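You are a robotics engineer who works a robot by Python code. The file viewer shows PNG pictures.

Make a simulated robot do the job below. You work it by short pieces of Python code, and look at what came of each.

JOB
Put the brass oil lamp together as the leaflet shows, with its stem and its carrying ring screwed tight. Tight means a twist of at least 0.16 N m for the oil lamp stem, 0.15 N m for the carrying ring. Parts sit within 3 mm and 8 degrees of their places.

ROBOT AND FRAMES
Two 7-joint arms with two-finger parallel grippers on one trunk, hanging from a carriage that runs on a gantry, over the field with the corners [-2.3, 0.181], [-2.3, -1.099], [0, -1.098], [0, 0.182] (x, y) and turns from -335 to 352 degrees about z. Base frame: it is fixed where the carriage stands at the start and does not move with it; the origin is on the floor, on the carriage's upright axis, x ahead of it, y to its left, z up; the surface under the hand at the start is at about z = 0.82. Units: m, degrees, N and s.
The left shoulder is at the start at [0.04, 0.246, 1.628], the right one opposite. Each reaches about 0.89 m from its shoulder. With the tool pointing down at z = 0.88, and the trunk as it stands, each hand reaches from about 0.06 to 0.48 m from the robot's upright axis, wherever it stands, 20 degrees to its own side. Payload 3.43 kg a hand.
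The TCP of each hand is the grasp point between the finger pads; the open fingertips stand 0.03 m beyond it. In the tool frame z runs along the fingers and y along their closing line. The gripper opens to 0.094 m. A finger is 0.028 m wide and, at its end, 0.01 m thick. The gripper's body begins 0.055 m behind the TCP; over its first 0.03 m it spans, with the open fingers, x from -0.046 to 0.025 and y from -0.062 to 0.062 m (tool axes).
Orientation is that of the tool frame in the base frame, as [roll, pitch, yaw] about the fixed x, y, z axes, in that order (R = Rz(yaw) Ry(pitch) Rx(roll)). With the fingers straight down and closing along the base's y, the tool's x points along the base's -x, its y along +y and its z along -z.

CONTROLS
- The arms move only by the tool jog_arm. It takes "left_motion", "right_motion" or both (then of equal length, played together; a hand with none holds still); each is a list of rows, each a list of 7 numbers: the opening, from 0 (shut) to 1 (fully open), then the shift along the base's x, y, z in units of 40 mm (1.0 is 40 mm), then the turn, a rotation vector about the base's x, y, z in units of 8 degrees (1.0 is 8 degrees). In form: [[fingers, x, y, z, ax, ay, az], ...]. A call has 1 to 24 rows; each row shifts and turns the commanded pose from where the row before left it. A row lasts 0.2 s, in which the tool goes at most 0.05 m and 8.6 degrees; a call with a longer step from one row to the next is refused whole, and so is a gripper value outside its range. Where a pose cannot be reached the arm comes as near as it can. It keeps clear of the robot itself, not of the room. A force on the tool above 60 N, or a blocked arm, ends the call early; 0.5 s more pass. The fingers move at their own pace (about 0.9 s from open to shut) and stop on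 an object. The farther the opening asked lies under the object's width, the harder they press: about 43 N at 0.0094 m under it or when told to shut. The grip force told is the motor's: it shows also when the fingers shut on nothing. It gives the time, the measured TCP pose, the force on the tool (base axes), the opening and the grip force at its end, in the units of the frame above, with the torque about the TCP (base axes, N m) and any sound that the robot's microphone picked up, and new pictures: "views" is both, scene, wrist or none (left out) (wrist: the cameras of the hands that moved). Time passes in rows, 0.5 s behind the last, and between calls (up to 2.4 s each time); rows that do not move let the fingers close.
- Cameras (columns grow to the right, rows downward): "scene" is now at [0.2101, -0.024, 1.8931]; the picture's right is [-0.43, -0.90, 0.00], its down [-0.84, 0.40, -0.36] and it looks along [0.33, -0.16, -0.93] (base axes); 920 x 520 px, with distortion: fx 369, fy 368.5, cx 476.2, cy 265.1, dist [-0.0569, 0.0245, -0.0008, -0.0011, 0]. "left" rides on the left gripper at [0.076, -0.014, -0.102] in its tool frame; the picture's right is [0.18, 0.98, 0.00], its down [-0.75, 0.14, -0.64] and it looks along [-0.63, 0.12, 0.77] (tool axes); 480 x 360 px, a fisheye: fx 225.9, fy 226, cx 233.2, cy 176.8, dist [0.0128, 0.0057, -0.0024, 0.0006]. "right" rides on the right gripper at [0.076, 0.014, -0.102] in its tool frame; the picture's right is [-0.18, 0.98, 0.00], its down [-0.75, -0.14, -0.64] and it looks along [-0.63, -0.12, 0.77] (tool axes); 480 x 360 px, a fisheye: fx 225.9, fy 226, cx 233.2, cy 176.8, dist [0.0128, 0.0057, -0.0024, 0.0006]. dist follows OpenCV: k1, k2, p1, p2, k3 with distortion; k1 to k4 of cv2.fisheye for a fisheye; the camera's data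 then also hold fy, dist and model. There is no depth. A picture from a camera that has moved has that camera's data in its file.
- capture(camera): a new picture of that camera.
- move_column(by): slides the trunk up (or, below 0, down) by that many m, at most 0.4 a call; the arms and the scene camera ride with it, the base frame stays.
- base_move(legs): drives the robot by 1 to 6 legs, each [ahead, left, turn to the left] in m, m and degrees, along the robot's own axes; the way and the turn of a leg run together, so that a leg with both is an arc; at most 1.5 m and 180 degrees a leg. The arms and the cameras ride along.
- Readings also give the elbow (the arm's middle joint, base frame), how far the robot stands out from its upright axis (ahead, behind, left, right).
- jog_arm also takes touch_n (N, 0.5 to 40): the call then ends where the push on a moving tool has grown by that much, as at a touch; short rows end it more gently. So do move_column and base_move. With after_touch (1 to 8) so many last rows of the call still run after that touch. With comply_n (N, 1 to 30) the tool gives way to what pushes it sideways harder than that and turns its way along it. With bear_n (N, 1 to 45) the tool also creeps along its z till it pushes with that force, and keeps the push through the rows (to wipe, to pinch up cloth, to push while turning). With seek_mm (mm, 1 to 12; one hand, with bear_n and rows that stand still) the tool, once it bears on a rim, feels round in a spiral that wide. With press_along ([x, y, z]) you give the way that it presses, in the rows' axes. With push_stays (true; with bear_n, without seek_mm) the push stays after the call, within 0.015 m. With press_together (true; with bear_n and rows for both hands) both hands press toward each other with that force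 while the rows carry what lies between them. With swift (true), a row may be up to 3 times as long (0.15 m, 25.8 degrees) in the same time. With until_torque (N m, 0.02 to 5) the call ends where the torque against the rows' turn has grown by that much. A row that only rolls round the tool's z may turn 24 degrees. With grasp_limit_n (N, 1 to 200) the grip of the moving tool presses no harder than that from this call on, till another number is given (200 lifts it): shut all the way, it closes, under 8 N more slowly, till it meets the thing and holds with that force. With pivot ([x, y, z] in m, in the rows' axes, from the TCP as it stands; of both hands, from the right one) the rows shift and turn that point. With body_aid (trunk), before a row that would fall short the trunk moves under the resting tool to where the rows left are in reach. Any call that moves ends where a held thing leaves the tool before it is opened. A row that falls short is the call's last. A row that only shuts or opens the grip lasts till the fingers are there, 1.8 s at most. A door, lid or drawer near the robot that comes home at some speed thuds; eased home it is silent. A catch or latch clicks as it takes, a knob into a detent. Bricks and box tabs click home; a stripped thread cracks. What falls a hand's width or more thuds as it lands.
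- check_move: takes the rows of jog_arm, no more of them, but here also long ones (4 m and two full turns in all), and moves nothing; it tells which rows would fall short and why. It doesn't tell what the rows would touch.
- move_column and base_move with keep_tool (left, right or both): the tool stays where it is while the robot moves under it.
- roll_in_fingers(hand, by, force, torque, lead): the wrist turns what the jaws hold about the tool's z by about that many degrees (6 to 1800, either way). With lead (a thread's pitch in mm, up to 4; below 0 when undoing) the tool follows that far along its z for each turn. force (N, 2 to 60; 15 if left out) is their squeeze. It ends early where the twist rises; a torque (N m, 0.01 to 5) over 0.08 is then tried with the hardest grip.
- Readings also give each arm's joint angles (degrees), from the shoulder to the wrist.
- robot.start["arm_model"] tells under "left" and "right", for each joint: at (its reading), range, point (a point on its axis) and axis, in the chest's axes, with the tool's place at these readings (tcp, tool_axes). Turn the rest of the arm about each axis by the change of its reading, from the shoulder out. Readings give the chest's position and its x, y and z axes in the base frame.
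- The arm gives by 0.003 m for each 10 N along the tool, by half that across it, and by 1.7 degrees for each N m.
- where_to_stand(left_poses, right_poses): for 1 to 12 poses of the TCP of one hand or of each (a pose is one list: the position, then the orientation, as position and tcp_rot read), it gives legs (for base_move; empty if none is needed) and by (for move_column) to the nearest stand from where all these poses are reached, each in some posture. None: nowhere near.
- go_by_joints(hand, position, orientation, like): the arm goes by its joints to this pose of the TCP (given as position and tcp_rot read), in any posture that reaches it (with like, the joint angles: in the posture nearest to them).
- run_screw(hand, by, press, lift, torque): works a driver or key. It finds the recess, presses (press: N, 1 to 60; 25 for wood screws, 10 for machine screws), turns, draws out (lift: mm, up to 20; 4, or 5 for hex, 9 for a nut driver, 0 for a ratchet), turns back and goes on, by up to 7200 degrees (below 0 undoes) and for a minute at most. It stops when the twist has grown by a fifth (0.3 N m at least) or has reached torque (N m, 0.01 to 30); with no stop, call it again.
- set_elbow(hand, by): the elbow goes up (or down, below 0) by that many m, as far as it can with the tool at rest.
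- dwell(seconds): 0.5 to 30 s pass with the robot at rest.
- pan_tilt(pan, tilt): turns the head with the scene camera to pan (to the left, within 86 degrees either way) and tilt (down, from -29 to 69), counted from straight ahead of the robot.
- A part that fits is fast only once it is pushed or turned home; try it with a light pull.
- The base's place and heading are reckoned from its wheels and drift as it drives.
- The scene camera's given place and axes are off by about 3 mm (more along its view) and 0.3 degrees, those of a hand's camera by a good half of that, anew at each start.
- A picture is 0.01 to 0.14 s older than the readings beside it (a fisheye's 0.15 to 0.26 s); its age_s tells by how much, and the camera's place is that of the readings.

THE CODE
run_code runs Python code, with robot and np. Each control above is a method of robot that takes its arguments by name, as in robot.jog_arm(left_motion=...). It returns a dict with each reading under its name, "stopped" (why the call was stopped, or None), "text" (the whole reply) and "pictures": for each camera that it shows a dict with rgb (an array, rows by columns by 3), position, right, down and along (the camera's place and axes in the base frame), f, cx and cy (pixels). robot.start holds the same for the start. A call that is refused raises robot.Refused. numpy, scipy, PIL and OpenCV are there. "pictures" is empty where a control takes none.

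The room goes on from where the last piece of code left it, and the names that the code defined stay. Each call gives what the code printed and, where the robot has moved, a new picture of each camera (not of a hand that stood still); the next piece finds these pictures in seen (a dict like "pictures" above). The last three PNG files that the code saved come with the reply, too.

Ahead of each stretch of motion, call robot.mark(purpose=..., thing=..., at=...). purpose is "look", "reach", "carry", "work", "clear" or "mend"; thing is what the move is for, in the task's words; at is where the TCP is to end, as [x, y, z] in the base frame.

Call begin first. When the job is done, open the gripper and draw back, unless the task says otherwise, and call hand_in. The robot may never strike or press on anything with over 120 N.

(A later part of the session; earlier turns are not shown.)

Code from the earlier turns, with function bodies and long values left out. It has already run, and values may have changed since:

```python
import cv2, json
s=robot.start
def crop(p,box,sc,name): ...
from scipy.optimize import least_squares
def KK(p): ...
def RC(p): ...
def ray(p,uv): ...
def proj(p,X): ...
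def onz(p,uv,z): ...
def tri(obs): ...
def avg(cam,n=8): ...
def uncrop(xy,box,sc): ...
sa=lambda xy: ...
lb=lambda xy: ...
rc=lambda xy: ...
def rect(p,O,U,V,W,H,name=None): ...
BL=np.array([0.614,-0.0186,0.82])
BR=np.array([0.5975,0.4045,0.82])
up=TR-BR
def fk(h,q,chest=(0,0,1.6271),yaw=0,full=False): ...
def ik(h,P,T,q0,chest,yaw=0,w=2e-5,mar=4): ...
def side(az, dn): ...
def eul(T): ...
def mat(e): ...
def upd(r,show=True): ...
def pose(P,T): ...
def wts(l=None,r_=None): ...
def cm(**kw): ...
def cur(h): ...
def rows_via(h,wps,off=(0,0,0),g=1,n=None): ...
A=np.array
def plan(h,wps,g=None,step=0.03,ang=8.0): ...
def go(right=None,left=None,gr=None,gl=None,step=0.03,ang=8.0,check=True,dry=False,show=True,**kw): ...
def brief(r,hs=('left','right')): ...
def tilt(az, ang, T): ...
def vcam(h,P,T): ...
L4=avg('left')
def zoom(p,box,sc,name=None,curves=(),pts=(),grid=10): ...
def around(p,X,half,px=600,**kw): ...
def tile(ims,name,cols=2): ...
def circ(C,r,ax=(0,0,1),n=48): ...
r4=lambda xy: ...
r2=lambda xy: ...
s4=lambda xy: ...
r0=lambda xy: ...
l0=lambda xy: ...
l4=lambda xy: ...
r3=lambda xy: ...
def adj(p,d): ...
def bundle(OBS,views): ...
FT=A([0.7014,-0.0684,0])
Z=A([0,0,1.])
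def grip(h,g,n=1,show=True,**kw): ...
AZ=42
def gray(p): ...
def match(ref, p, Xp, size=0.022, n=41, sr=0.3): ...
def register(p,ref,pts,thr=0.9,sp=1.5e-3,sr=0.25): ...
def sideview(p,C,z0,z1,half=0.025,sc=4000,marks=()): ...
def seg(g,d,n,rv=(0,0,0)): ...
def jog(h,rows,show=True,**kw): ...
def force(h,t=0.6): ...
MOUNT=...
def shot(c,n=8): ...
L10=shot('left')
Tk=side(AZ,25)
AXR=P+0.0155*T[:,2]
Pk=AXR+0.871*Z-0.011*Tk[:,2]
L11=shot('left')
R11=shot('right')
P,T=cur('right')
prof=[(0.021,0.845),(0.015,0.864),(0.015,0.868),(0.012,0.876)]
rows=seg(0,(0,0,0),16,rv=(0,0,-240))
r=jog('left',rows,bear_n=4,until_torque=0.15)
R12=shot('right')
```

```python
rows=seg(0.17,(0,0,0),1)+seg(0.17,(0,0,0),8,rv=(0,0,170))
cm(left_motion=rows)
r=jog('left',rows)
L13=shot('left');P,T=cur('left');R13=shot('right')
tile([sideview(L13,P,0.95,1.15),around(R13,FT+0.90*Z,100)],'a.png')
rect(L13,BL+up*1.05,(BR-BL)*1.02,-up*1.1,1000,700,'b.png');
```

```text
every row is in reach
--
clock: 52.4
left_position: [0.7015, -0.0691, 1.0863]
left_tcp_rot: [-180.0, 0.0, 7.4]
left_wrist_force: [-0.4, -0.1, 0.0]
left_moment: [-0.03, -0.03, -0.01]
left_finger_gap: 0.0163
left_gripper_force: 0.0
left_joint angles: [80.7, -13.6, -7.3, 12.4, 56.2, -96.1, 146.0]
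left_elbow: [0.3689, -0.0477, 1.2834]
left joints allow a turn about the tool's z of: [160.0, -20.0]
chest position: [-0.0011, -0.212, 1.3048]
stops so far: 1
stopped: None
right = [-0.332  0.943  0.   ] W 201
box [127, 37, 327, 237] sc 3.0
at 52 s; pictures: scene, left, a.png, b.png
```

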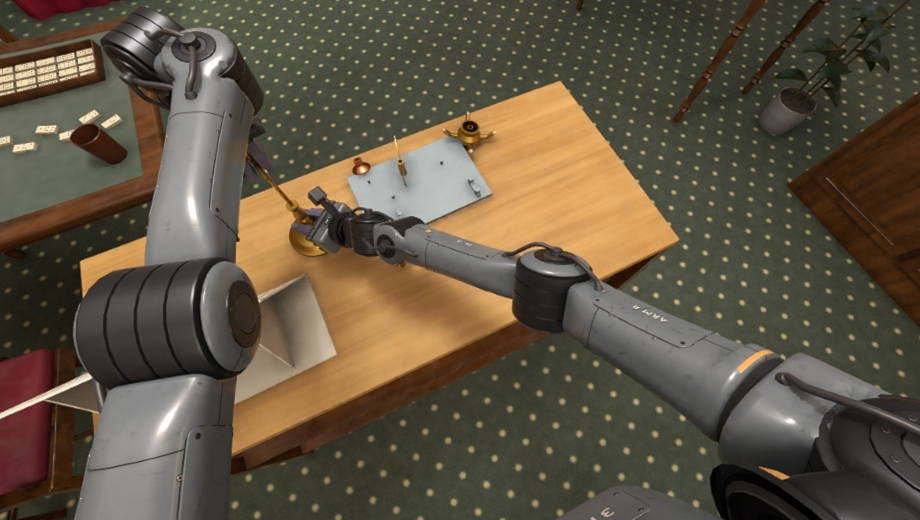

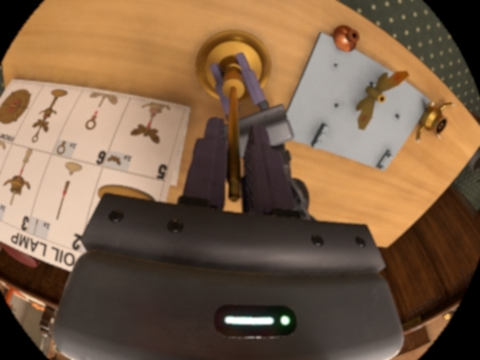

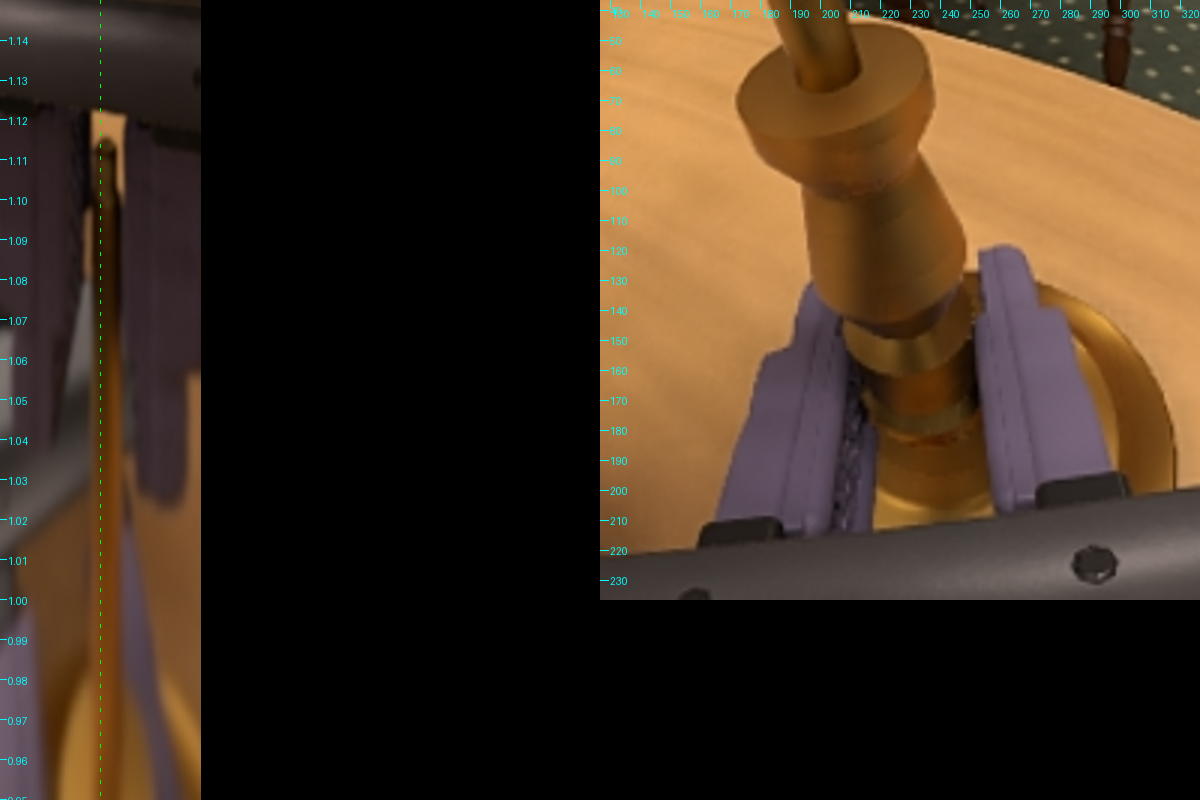

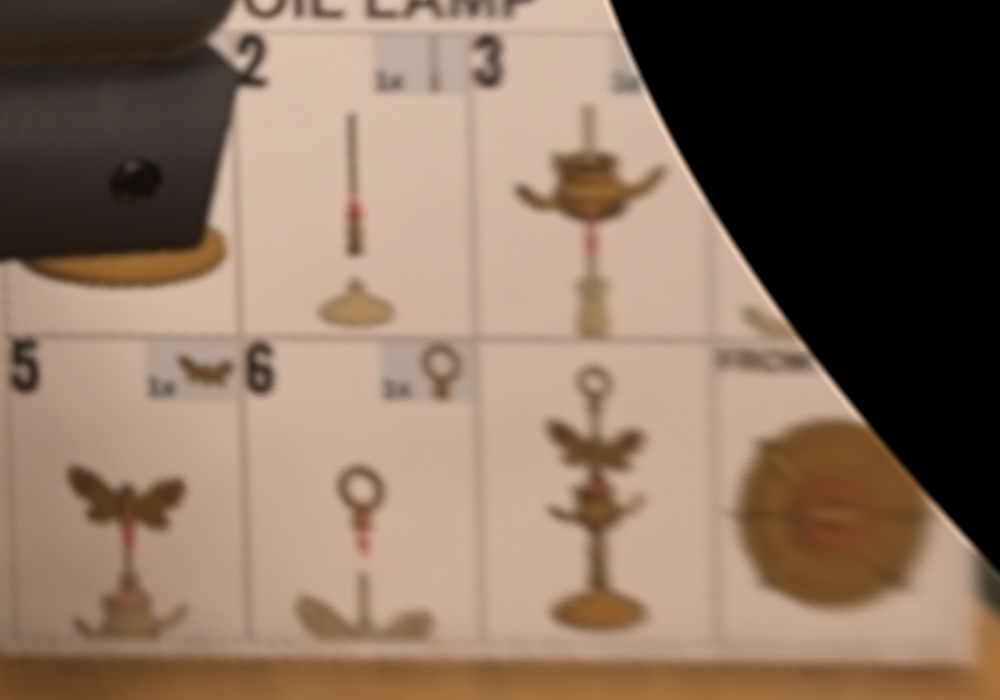

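```python
r=jog('left',seg(0,(-0.0003,0.0013,0),1)+seg(0,(0,0,0),1),show=False);print(r['left_wrist_force'])
r=upd(robot.roll_in_fingers(hand='left',by=720,force=30,torque=0.22,lead=1.25),False);brief(r)
R14=shot('right')
tile([around(R13,FT+0.90*Z,100),around(R14,FT+0.90*Z,100)],'a.png')
```

```text
[-0.5, -2.9, 0.7]
clock: 68.8
left_position: [0.7013, -0.0691, 1.0868]
left_tcp_rot: [-180.0, 0.2, -20.9]
left_wrist_force: [-0.5, -0.2, -0.4]
left_mean force: [-0.37, 0.1, 0.08]
left_moment: [-0.01, -0.02, -0.01]
left_finger_gap: 0.0145
left_gripper_force: 0.0
left_joint angles: [81.1, -13.7, -7.1, 11.7, 56.3, -95.8, 117.6]
left_elbow: [0.3685, -0.0489, 1.2856]
right_position: [0.6961, -0.0732, 0.8762]
right_tcp_rot: [179.1, -65.7, 42.4]
right_wrist_force: [1.4, -1.3, -1.0]
right_mean force: [1.82, -0.95, 0.08]
right_moment: [0.16, -0.12, -0.04]
right_finger_gap: 0.0274
right_gripper_force: 42.8
right_joint angles: [50.2, -6.9, -68.8, 33.5, -4.1, -2.3, -133.8]
right_elbow: [0.3003, -0.3885, 1.1009]
chest position: [-0.0012, -0.212, 1.3048]
stops so far: 1
fingers rolled: 140.0
strokes: 4
stopped: it turns too hard, or the strokes slip, at about 0.16 N m
stopped: it turns too hard, or the strokes slip, at about 0.16 N m
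box [127, 37, 327, 237] sc 3.0
box [128, 33, 328, 233] sc 3.0
at 69 s; pictures: scene, left, a.png
```

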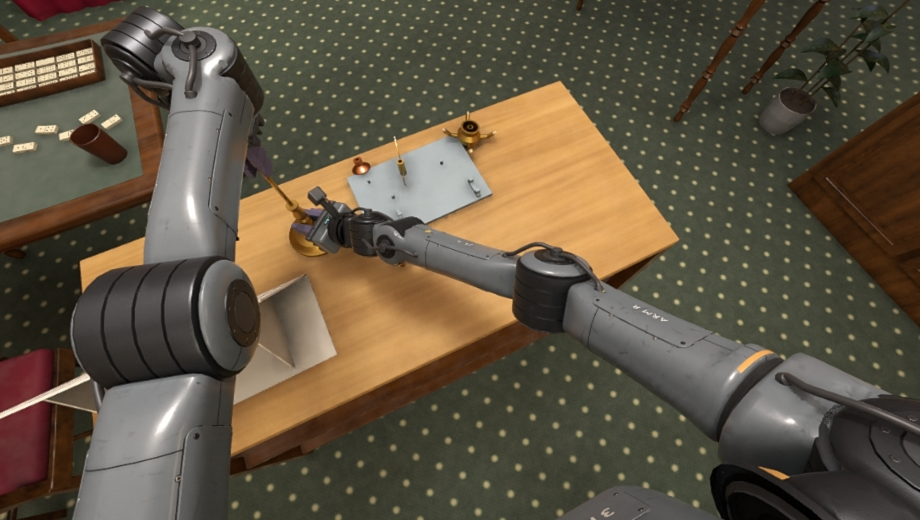

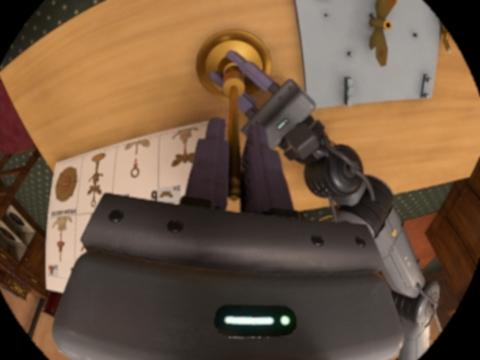

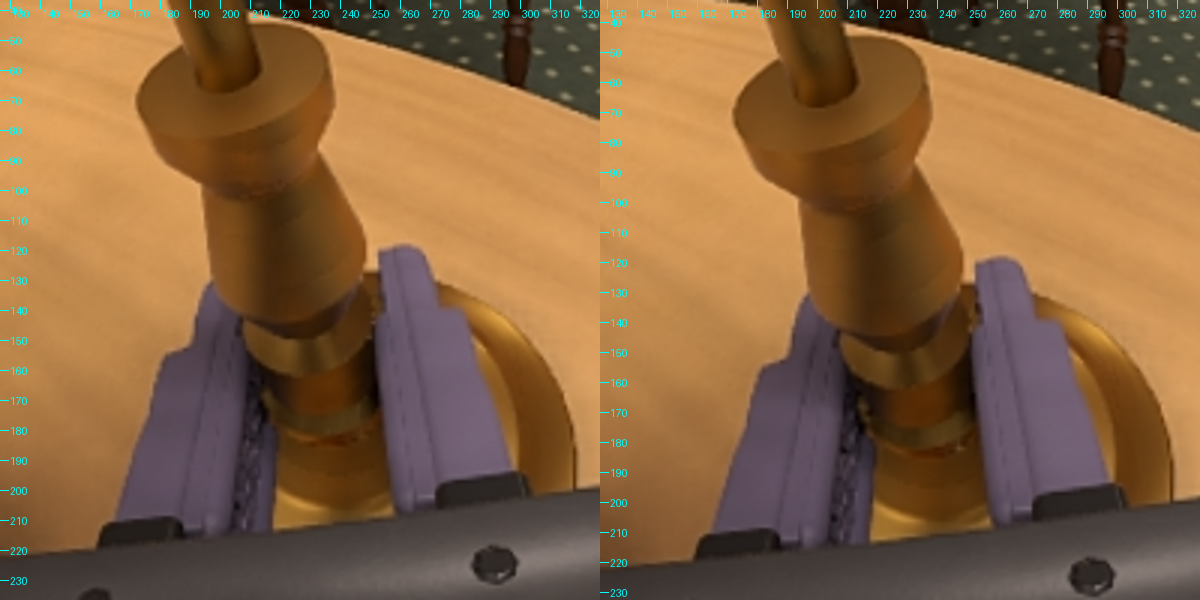

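```python
def enh(p,g=2.0):
    q=dict(p);f=p['rgb'].astype(np.float32);f=f+1.0*(f-cv2.GaussianBlur(f,(0,0),1.2));q['rgb']=np.clip(f*g,0,255).astype(np.uint8);return q
R14=shot('right',16);L14=shot('left',16);S14=shot('scene',16)
box=(200,130,270,200)
tile([zoom(enh(R11,1.7),box,10),zoom(enh(R14,2.2),box,10)],'a.png')
box=(165,35,245,115)
tile([zoom(enh(p,1.4),box,8) for p in (R11,R14)],'b.png')
tile([sideview(enh(L11,1.3),FT,0.80,0.98,sc=5000),sideview(enh(L14,1.3),FT,0.80,0.98,sc=5000),sideview(enh(L13,1.3),FT,0.98,1.16,sc=5000),sideview(enh(L14,1.3),FT,0.98,1.16,sc=5000),sideview(enh(S14,1.3),FT,0.80,0.98,sc=5000)],'c.png',5)
```

```text
right = [0.481 0.877 0.   ] W 251
right = [0.173 0.985 0.   ] W 251
right = [-0.324  0.946  0.   ] W 251
right = [0.173 0.985 0.   ] W 251
right = [ 0.319 -0.948  0.   ] W 251
at 69 s; pictures: a.png, b.png, c.png
```

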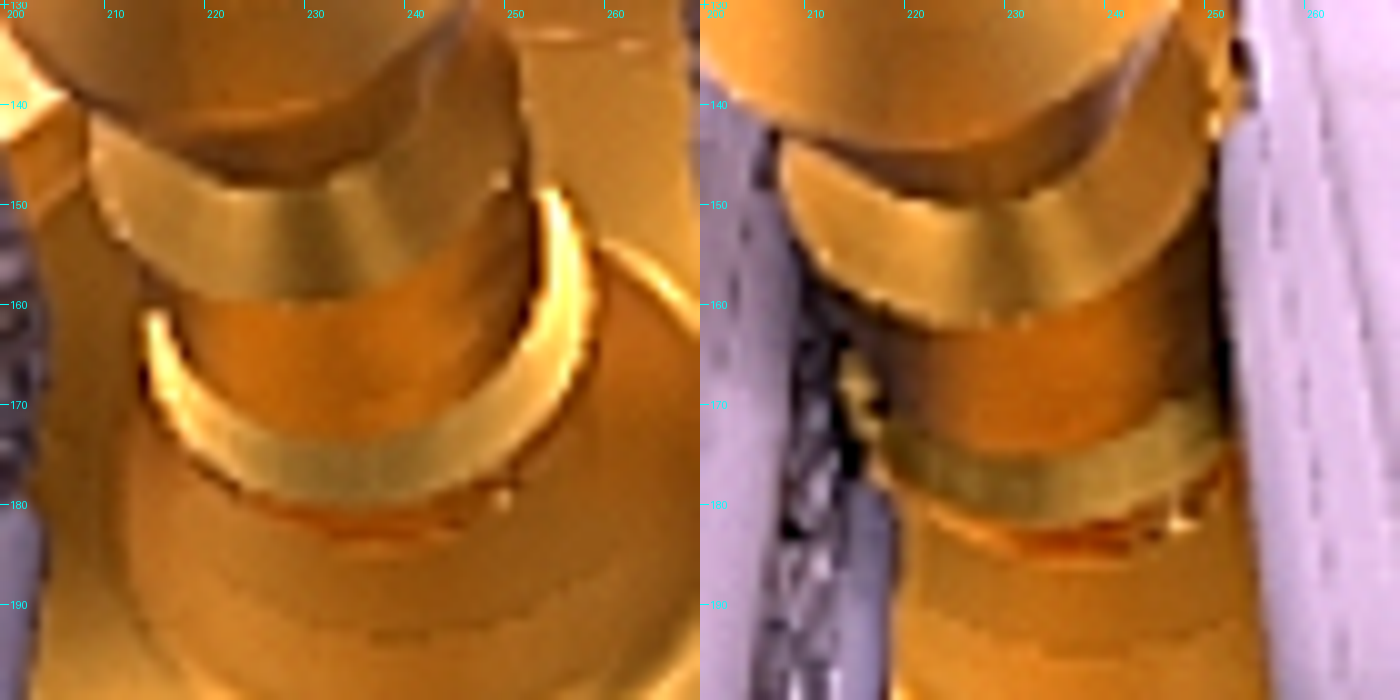

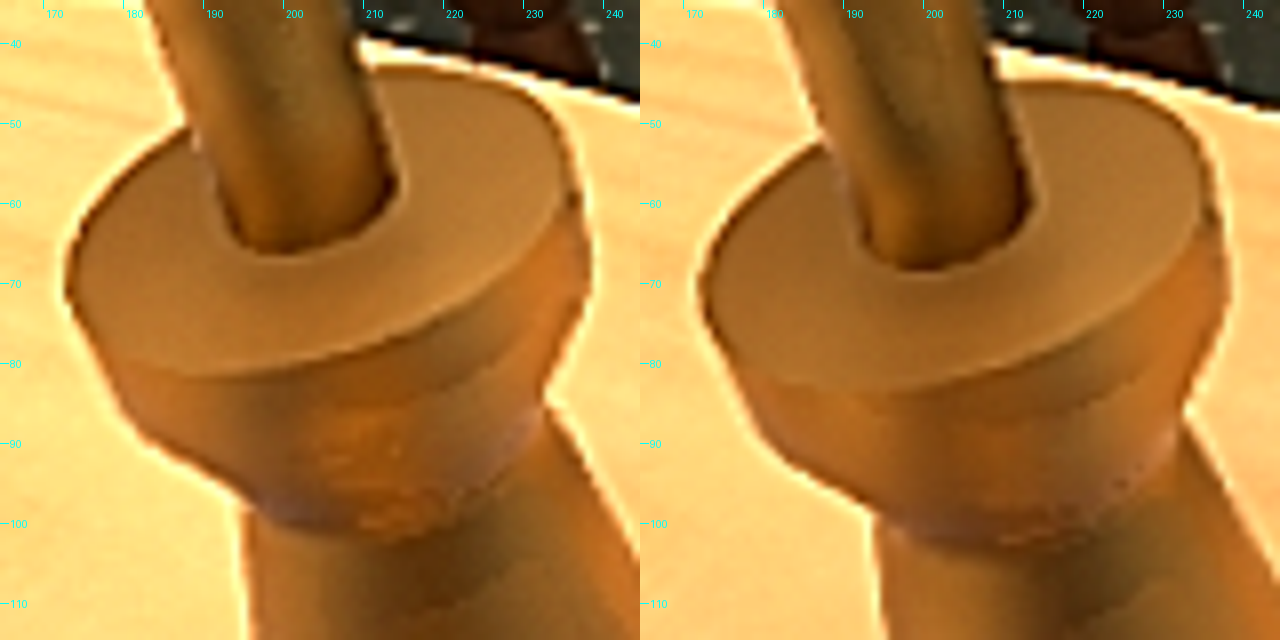

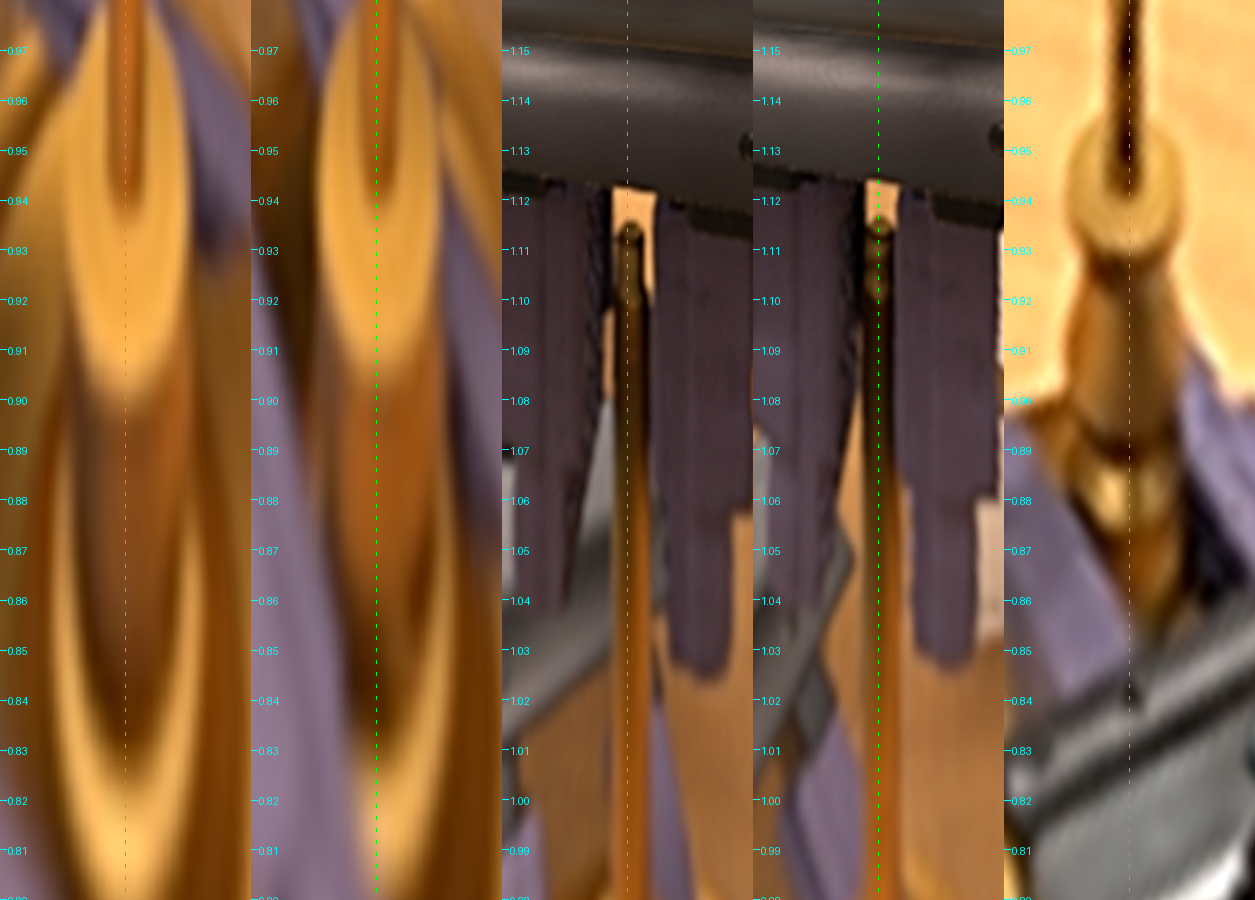

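```python
def fitcirc(p,groups,C0,z0s,free_tilt=False):
    d=A(C0)[:2]-p['position'][:2];d/=np.linalg.norm(d);u=A([d[1],-d[0],0]);out=[]
    for g,z0 in zip(groups,z0s):
        def f(x):
            Q=onz(p,g,x[0]);return np.hypot(*(Q-(A(C0)+x[2]*u))[:,:2].T)-x[1]
        r=least_squares(f,[z0,0.012,0]);J=r.jac;sd_=np.sqrt(np.diag(np.linalg.inv(J.T@J)))*max(r.fun.std(),1e-4)
        print('z,r,lat',(r.x*1e3).round(2),'+-',(sd_*1e3).round(2));out.append(r.x)
    return out
U=lambda pts,box,sc:[uncrop(q,box,sc) for q in pts]
g11=[U([(148,320),(150,375),(175,430),(230,475),(300,498),(360,501),(430,490),(500,455),(555,400),(586,335),(590,270),(575,215)],(200,130),10),
U([(172,335),(190,378),(230,413),(290,433),(350,436),(410,426),(470,395),(515,345),(537,290),(540,240)],(200,130),10),
U([(90,160),(105,215),(150,262),(220,292),(290,299),(360,292),(430,260),(485,205),(515,130)],(200,130),10),
U([(66,290),(78,235),(125,170),(185,127),(380,66),(450,64),(520,85),(562,135),(562,190),(520,255),(440,320),(340,358),(230,376),(150,372),(90,340)],(165,35),8)]
g14=[U([(140,370),(160,430),(215,483),(290,512),(360,516),(430,505),(490,470)],(200,130),10),
U([(168,360),(215,425),(280,452),(340,456),(400,443),(460,410)],(200,130),10),
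U([(80,170),(100,240),(150,290),(220,318),(290,325),(360,315),(430,280),(485,215),(505,150)],(200,130),10),
U([(58,300),(75,240),(120,182),(180,143),(370,82),(450,80),(520,102),(560,150),(562,205),(520,272),(440,335),(340,375),(230,392),(150,386),(88,352)],(165,35),8)]
fitcirc(R11,g11,FT,[.868,.872,.885,.942]);print();fitcirc(R14,g14,FT,[.868,.872,.885,.942])
rect(enh(L14,1.1),BL+up*1.05,(BR-BL)*1.04,-up*1.1,1500,1000,'b.png');
```

```text
z,r,lat [870.81  13.88  -0.38] +- [0.17 0.05 0.05]
z,r,lat [874.78  11.48  -0.68] +- [0.19 0.06 0.05]
z,r,lat [891.37  11.74  -0.5 ] +- [0.22 0.1  0.08]
z,r,lat [943.89  11.62  -0.44] +- [0.04 0.04 0.06]

z,r,lat [871.97  13.87  -0.67] +- [0.33 0.15 0.15]
z,r,lat [874.99  11.17  -1.24] +- [0.35 0.17 0.14]
z,r,lat [891.46  11.73  -1.03] +- [0.24 0.1  0.09]
z,r,lat [944.71  11.73  -0.79] +- [0.03 0.04 0.05]
at 69 s; pictures: b.png
```

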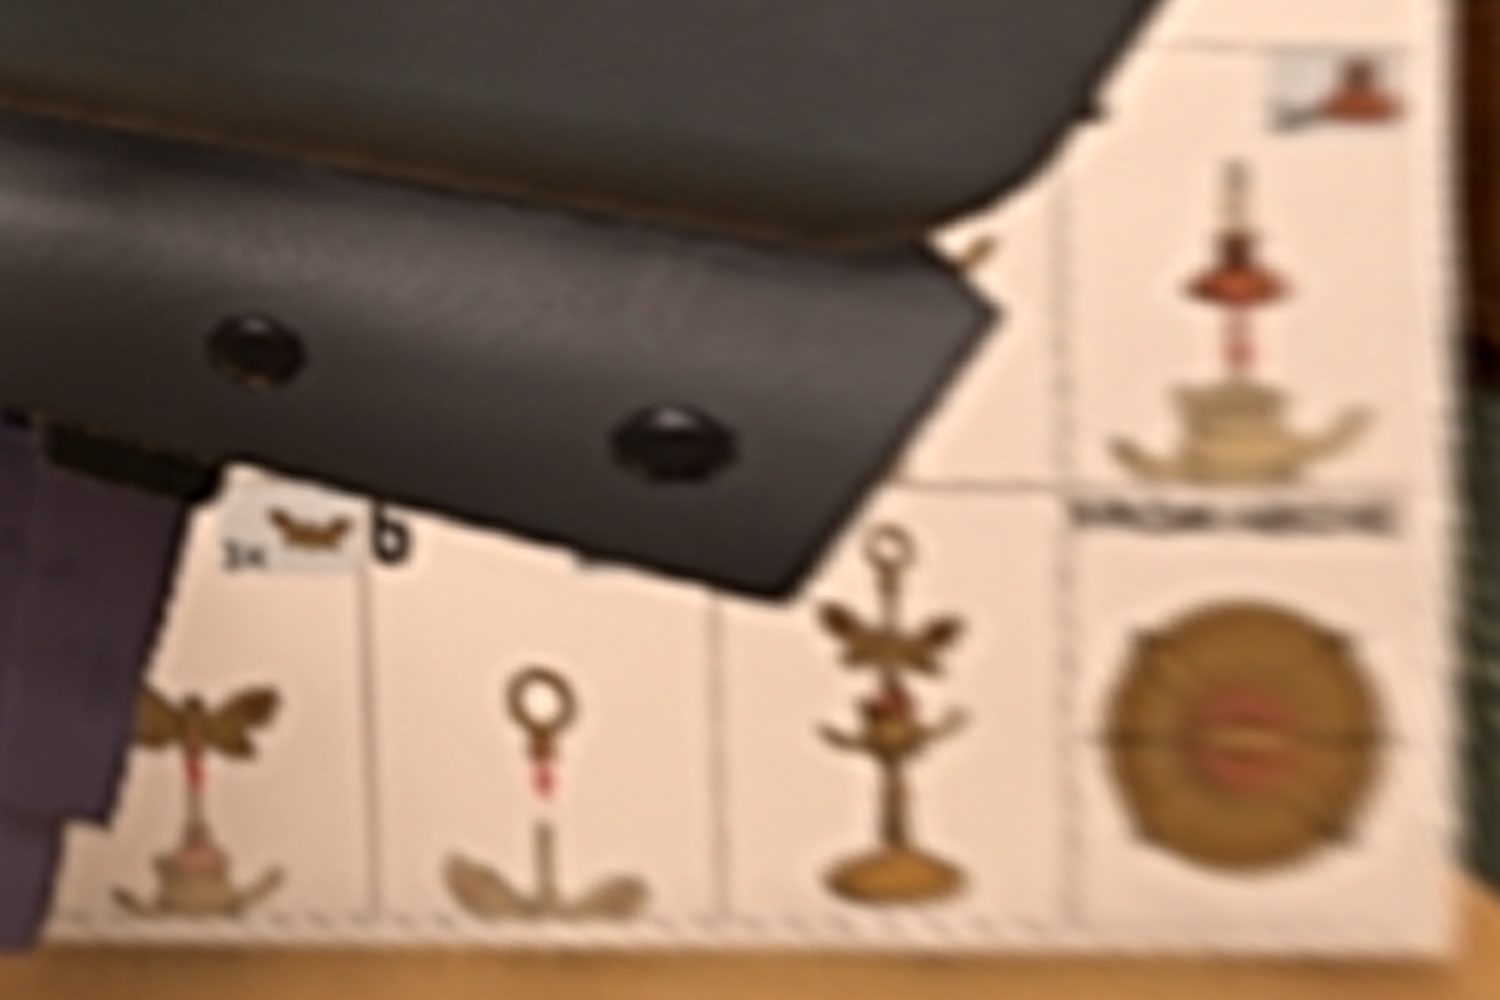

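```python
c=robot.capture(camera='right');print([k for k in c]);print(c['text'][:300])
def hp(p,g=6):
    q=dict(p);f=gray(p);f=(f-cv2.GaussianBlur(f,(0,0),2.5))*g+128;q['rgb']=np.repeat(np.clip(f,0,255).astype(np.uint8)[...,None],3,2);return q
box=(165,30,275,200)
tile([zoom(hp(p,10),box,4) for p in (R11,R13,R14)],'a.png',3)
P,T=cur('right')
def padcurves(P,T,gap): return [A([P+T@A([x,sg*gap/2,z]) for x,z in[(.014,-.04),(.014,-.02),(.014,0),(.014,.012),(.014,.03),(-.014,.03),(-.014,0),(-.014,-.04)]]) for sg in(1,-1)]
tile([zoom(R14,(160,100,320,230),4,curves=padcurves(P,T,0.0274)),zoom(enh(s['pictures']['right'],2.5),(90,110,210,230),5),zoom(enh(L4,1.5),(70,100,190,220),5),zoom(enh(R11,1.3),(130,110,250,230),5)],'b.png')
```

```text
['stopped', 'text', 'taken', 'pictures']
taken
at 69 s; pictures: a.png, b.png
```

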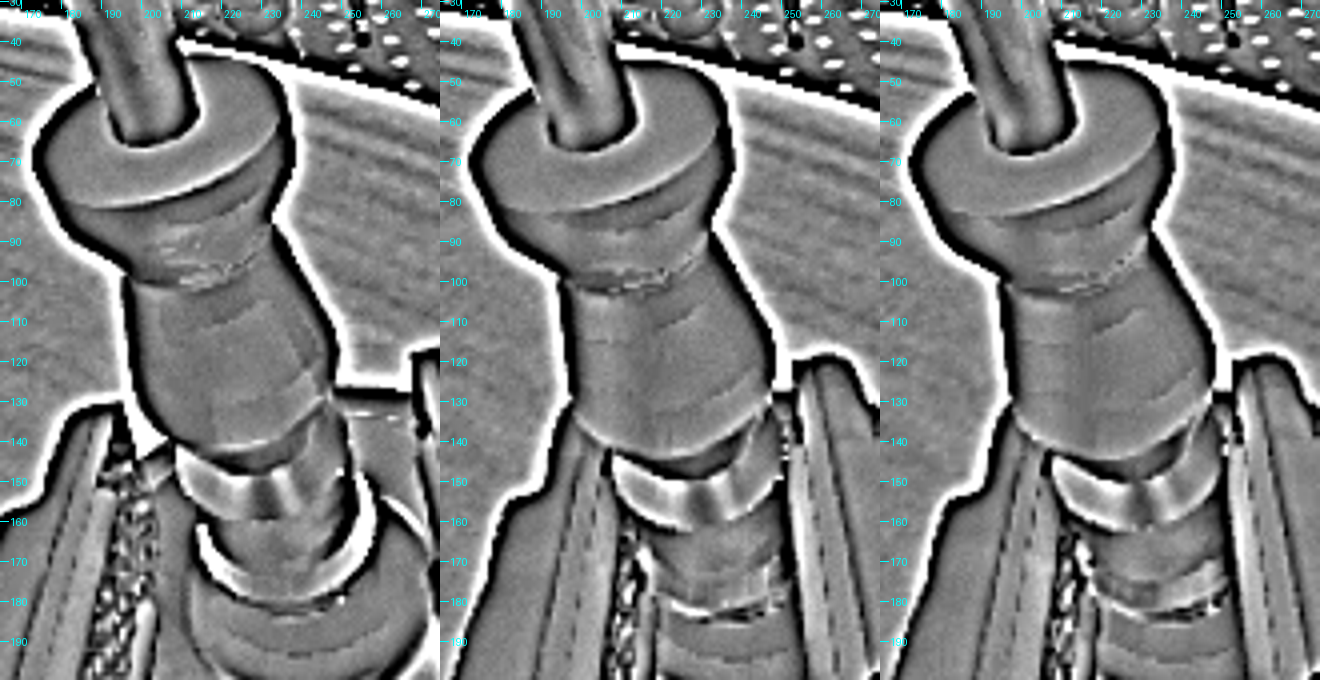

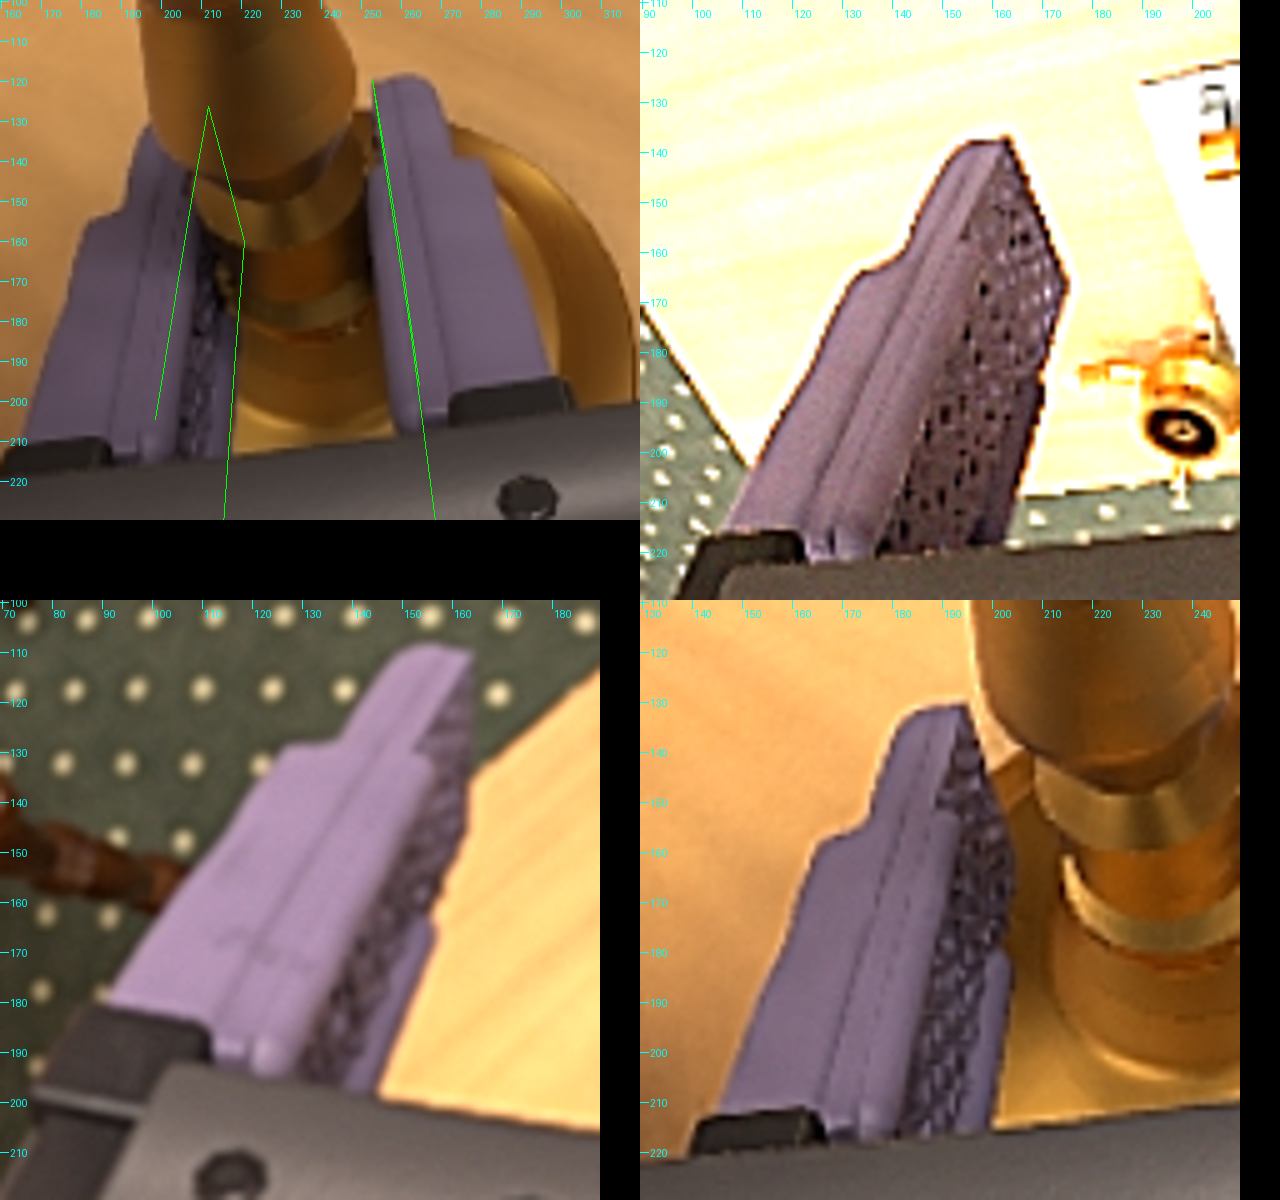

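```python
fw=A([np.cos(np.radians(AZ)),np.sin(np.radians(AZ)),0]);d=-0.009*fw+0.005*Z
robot.mark(purpose='mend',thing='oil lamp foot',at=(cur('right')[0]+d).round(4).tolist())
r=jog('right',seg(0.39,(0,0,0),1)+seg(0.39,d,3)+seg(0,(0,0,0),1))
R15=shot('right');P,T=cur('right');L15=shot('left')
tile([zoom(enh(R15,2.0),(190,120,280,210),7),around(L15,cur('left')[0],60)],'a.png')
```

```text
clock: 70.8
right_position: [0.6891, -0.0782, 0.8801]
right_tcp_rot: [179.1, -65.7, 42.4]
right_wrist_force: [0.1, -0.2, -0.2]
right_moment: [0.02, 0.01, -0.01]
right_finger_gap: 0.0274
right_gripper_force: 43.3
right_joint angles: [48.8, -3.3, -68.8, 40.6, -4.2, -5.6, -133.6]
right_elbow: [0.2984, -0.409, 1.0911]
right joints allow a turn about the tool's z of: [120.0, -110.0]
chest position: [-0.0014, -0.2119, 1.3048]
stops so far: 1
stopped: None
box [175, 102, 295, 222] sc 5.0
at 71 s; pictures: scene, right, a.png
```

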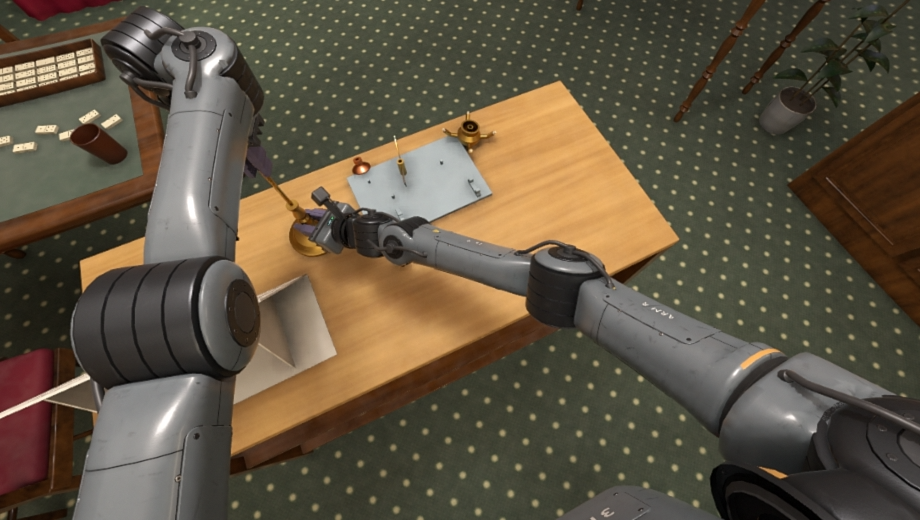

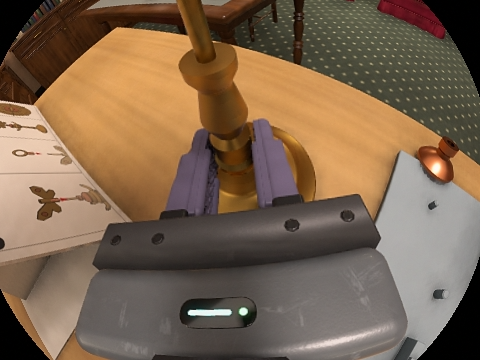

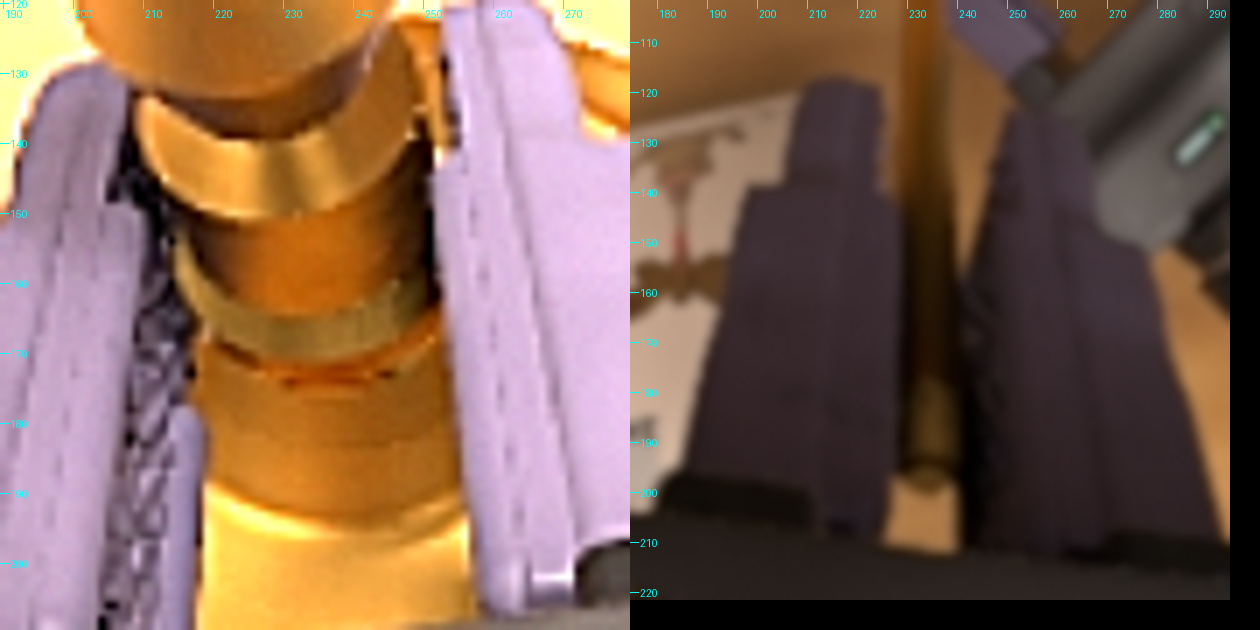

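```python
robot.mark(purpose='work',thing='oil lamp stem',at=[0.701,-0.0695,1.083])
r=jog('left',seg(0,(-0.0002,-0.0005,0),1)+seg(0,(0,0,0),2),show=False);print(r['left_wrist_force'],r.get('left_mean force'),r['left_moment'],r['right_moment'])
r=upd(robot.roll_in_fingers(hand='left',by=1440,force=25,lead=1.0),False);brief(r)
R16=shot('right')
tile([zoom(enh(p,2.0),(165,20,275,190),5) for p in (R15,R16)],'a.png')
```

```text
[0.2, -0.5, 0.2] [-0.18, 0.19, 0.49] [-0.02, -0.02, 0.04] [0.07, -0.04, -0.05]
clock: 132.5
left_position: [0.6992, -0.068, 1.0843]
left_tcp_rot: [179.9, 0.3, -121.7]
left_wrist_force: [-0.2, 0.4, -0.1]
left_mean force: [-0.09, 0.12, 0.07]
left_moment: [0.01, 0.03, -0.04]
left_finger_gap: 0.0146
left_gripper_force: 0.0
left_joint angles: [86.1, -14.4, 0.3, 2.7, 55.9, -88.1, 17.0]
left_elbow: [0.3657, -0.0506, 1.3125]
right_position: [0.6891, -0.0782, 0.8802]
right_tcp_rot: [179.4, -65.9, 42.2]
right_wrist_force: [-0.8, 0.4, 0.4]
right_mean force: [0.2, 0.34, 0.52]
right_moment: [0.08, -0.02, -0.01]
right_finger_gap: 0.0272
right_gripper_force: 42.9
right_joint angles: [48.8, -3.2, -68.7, 40.8, -4.2, -5.6, -133.5]
right_elbow: [0.2995, -0.4107, 1.0926]
chest position: [-0.0016, -0.2106, 1.3038]
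stops so far: 1
fingers rolled: 1120.0
strokes: 13
stopped: None
at 133 s; pictures: scene, left, a.png
```

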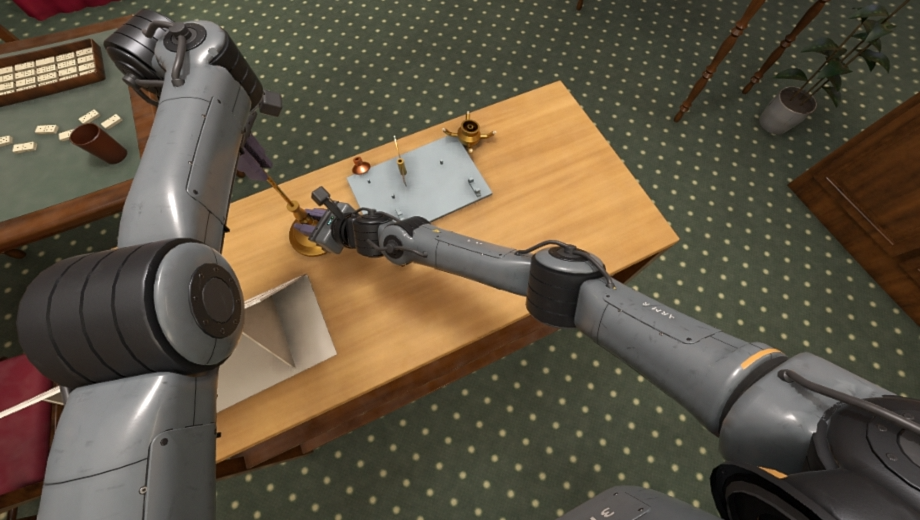

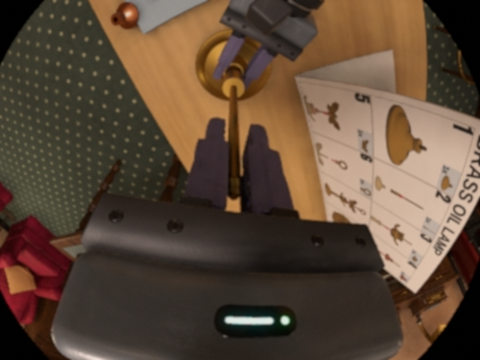

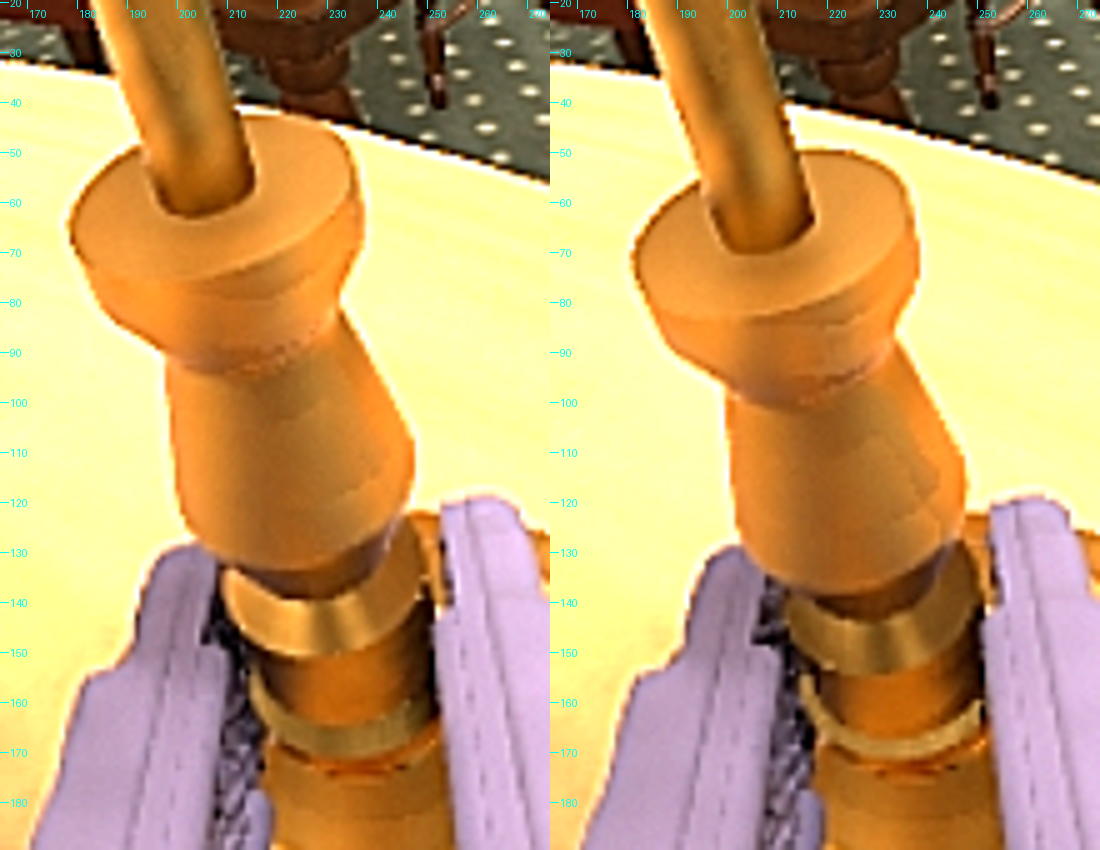

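```python
r=upd(robot.roll_in_fingers(hand='left',by=540,force=40,torque=0.23,lead=1.0),False);brief(r)
R17=shot('right')
tile([zoom(enh(p,2.0),(165,20,275,190),5) for p in (R16,R17)],'a.png')
```

```text
clock: 155.1
left_position: [0.7016, -0.0675, 1.0821]
left_tcp_rot: [180.0, 0.2, -128.2]
left_wrist_force: [0.4, 0.1, 0.2]
left_mean force: [-0.42, 0.16, -0.11]
left_moment: [0.0, -0.02, 0.0]
left_finger_gap: 0.0143
left_gripper_force: 0.1
left_joint angles: [82.8, -14.2, -4.0, 8.4, 56.8, -92.4, 9.6]
left_elbow: [0.3681, -0.0488, 1.2929]
right_position: [0.6891, -0.0782, 0.8802]
right_tcp_rot: [179.3, -65.9, 42.1]
right_wrist_force: [0.5, -0.3, 0.3]
right_mean force: [0.23, 0.37, 0.63]
right_moment: [0.11, -0.07, -0.04]
right_finger_gap: 0.0272
right_gripper_force: 43.1
right_joint angles: [48.8, -3.2, -68.7, 40.8, -4.2, -5.6, -133.5]
right_elbow: [0.2981, -0.4072, 1.0881]
chest position: [-0.0016, -0.2106, 1.3038]
stops so far: 1
fingers rolled: 354.0
strokes: 5
stopped: it turns too hard, or the strokes slip, at about 0.14 N m
stopped: it turns too hard, or the strokes slip, at about 0.14 N m
at 155 s; pictures: scene, left, a.png
```

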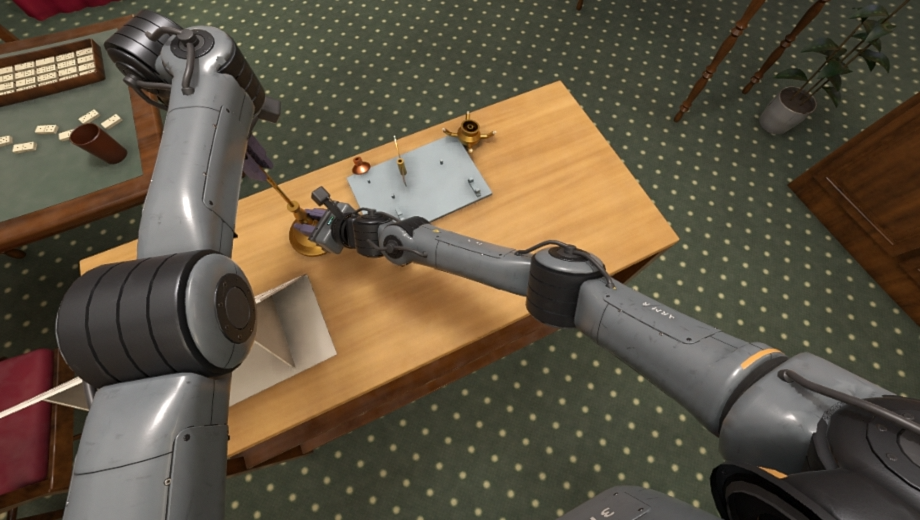

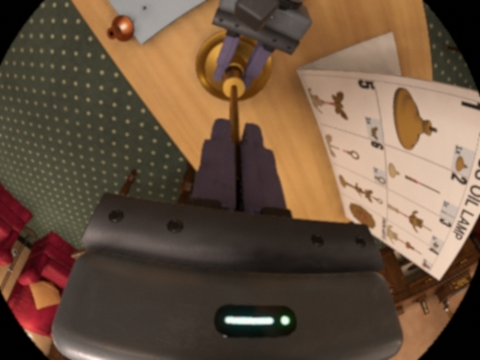

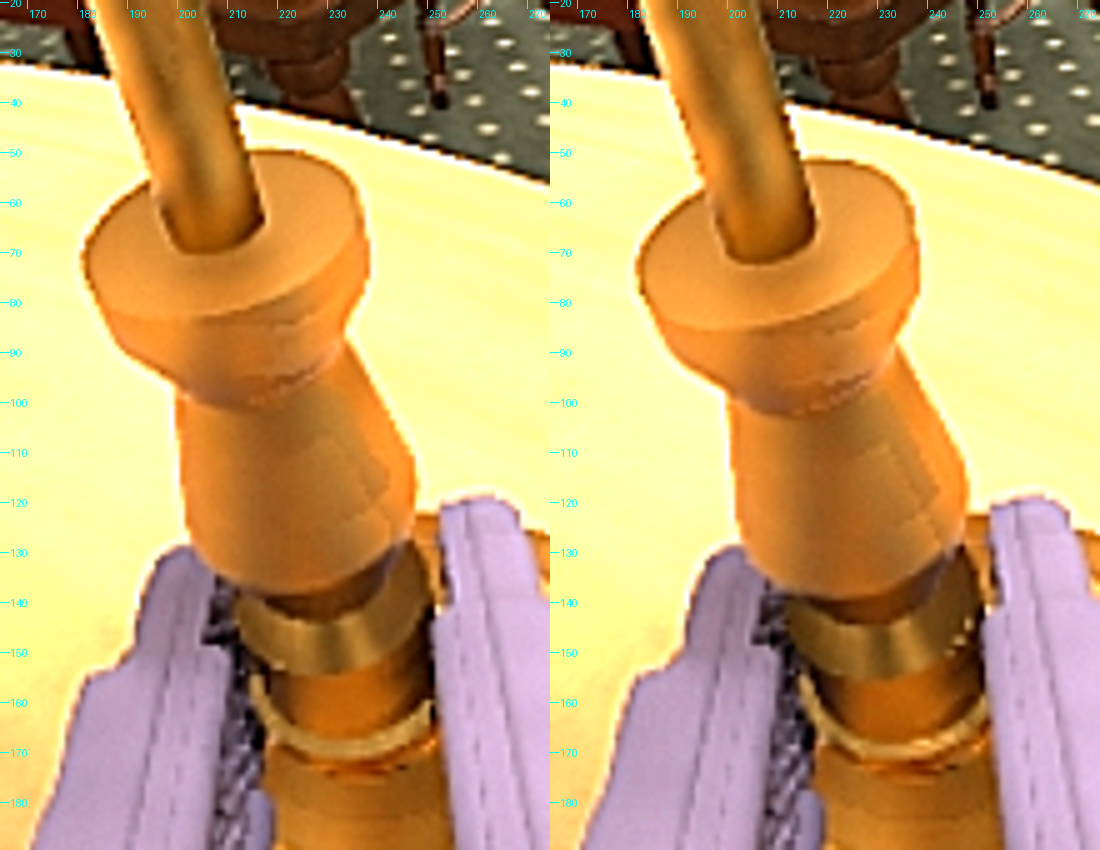

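```python
AXR=A([0.7009,-0.0678,0])
Tb=side(56,22);Pb=AXR+0.902*Z-0.018*Tb[:,2]
TW=side(-55,35);PW=A([0.655,0.06,1.175])
print(ik('left',PW,TW,A([60,0,0,60,40,-80,60.]),(0,-0.21,1.304)),ik('left',PW,TW,A([60,0,0,60,40,-80,60.]),(0,-0.21,1.304),20))
P,T=cur('right');Pl,Tl=cur('left')
wl=[(Pl+0.075*Z,None,0.025),(PW,TW,0.014)];wr=[(P,None),(Pb,Tb,0.006)]
go(left=wl,right=wr,gl=0.5,gr=0.42,dry=True)
```

```text
(array([  57.0945,  -19.    ,   42.7744,   87.546 ,   19.7295, -111.    ,   87.277 ]), np.float64(0.020255608213944124)) (array([ 90.2813, -19.    ,  67.3465,  24.3029,  80.    , -74.3301,  23.8631]), np.float64(0.005767183247033382))
15 rows: left hand would fall short: row 8, 9, 10, 11, 12, 13, 14, 15 (row 8: joint 4, 5 at its end (1 is at the shoulder); short by 0.01 m and 6.0 degrees; another posture of the arm reaches the last pose; with body_aid the robot looks for a place from which the rows are in reach)
at 155 s; pictures: scene
```

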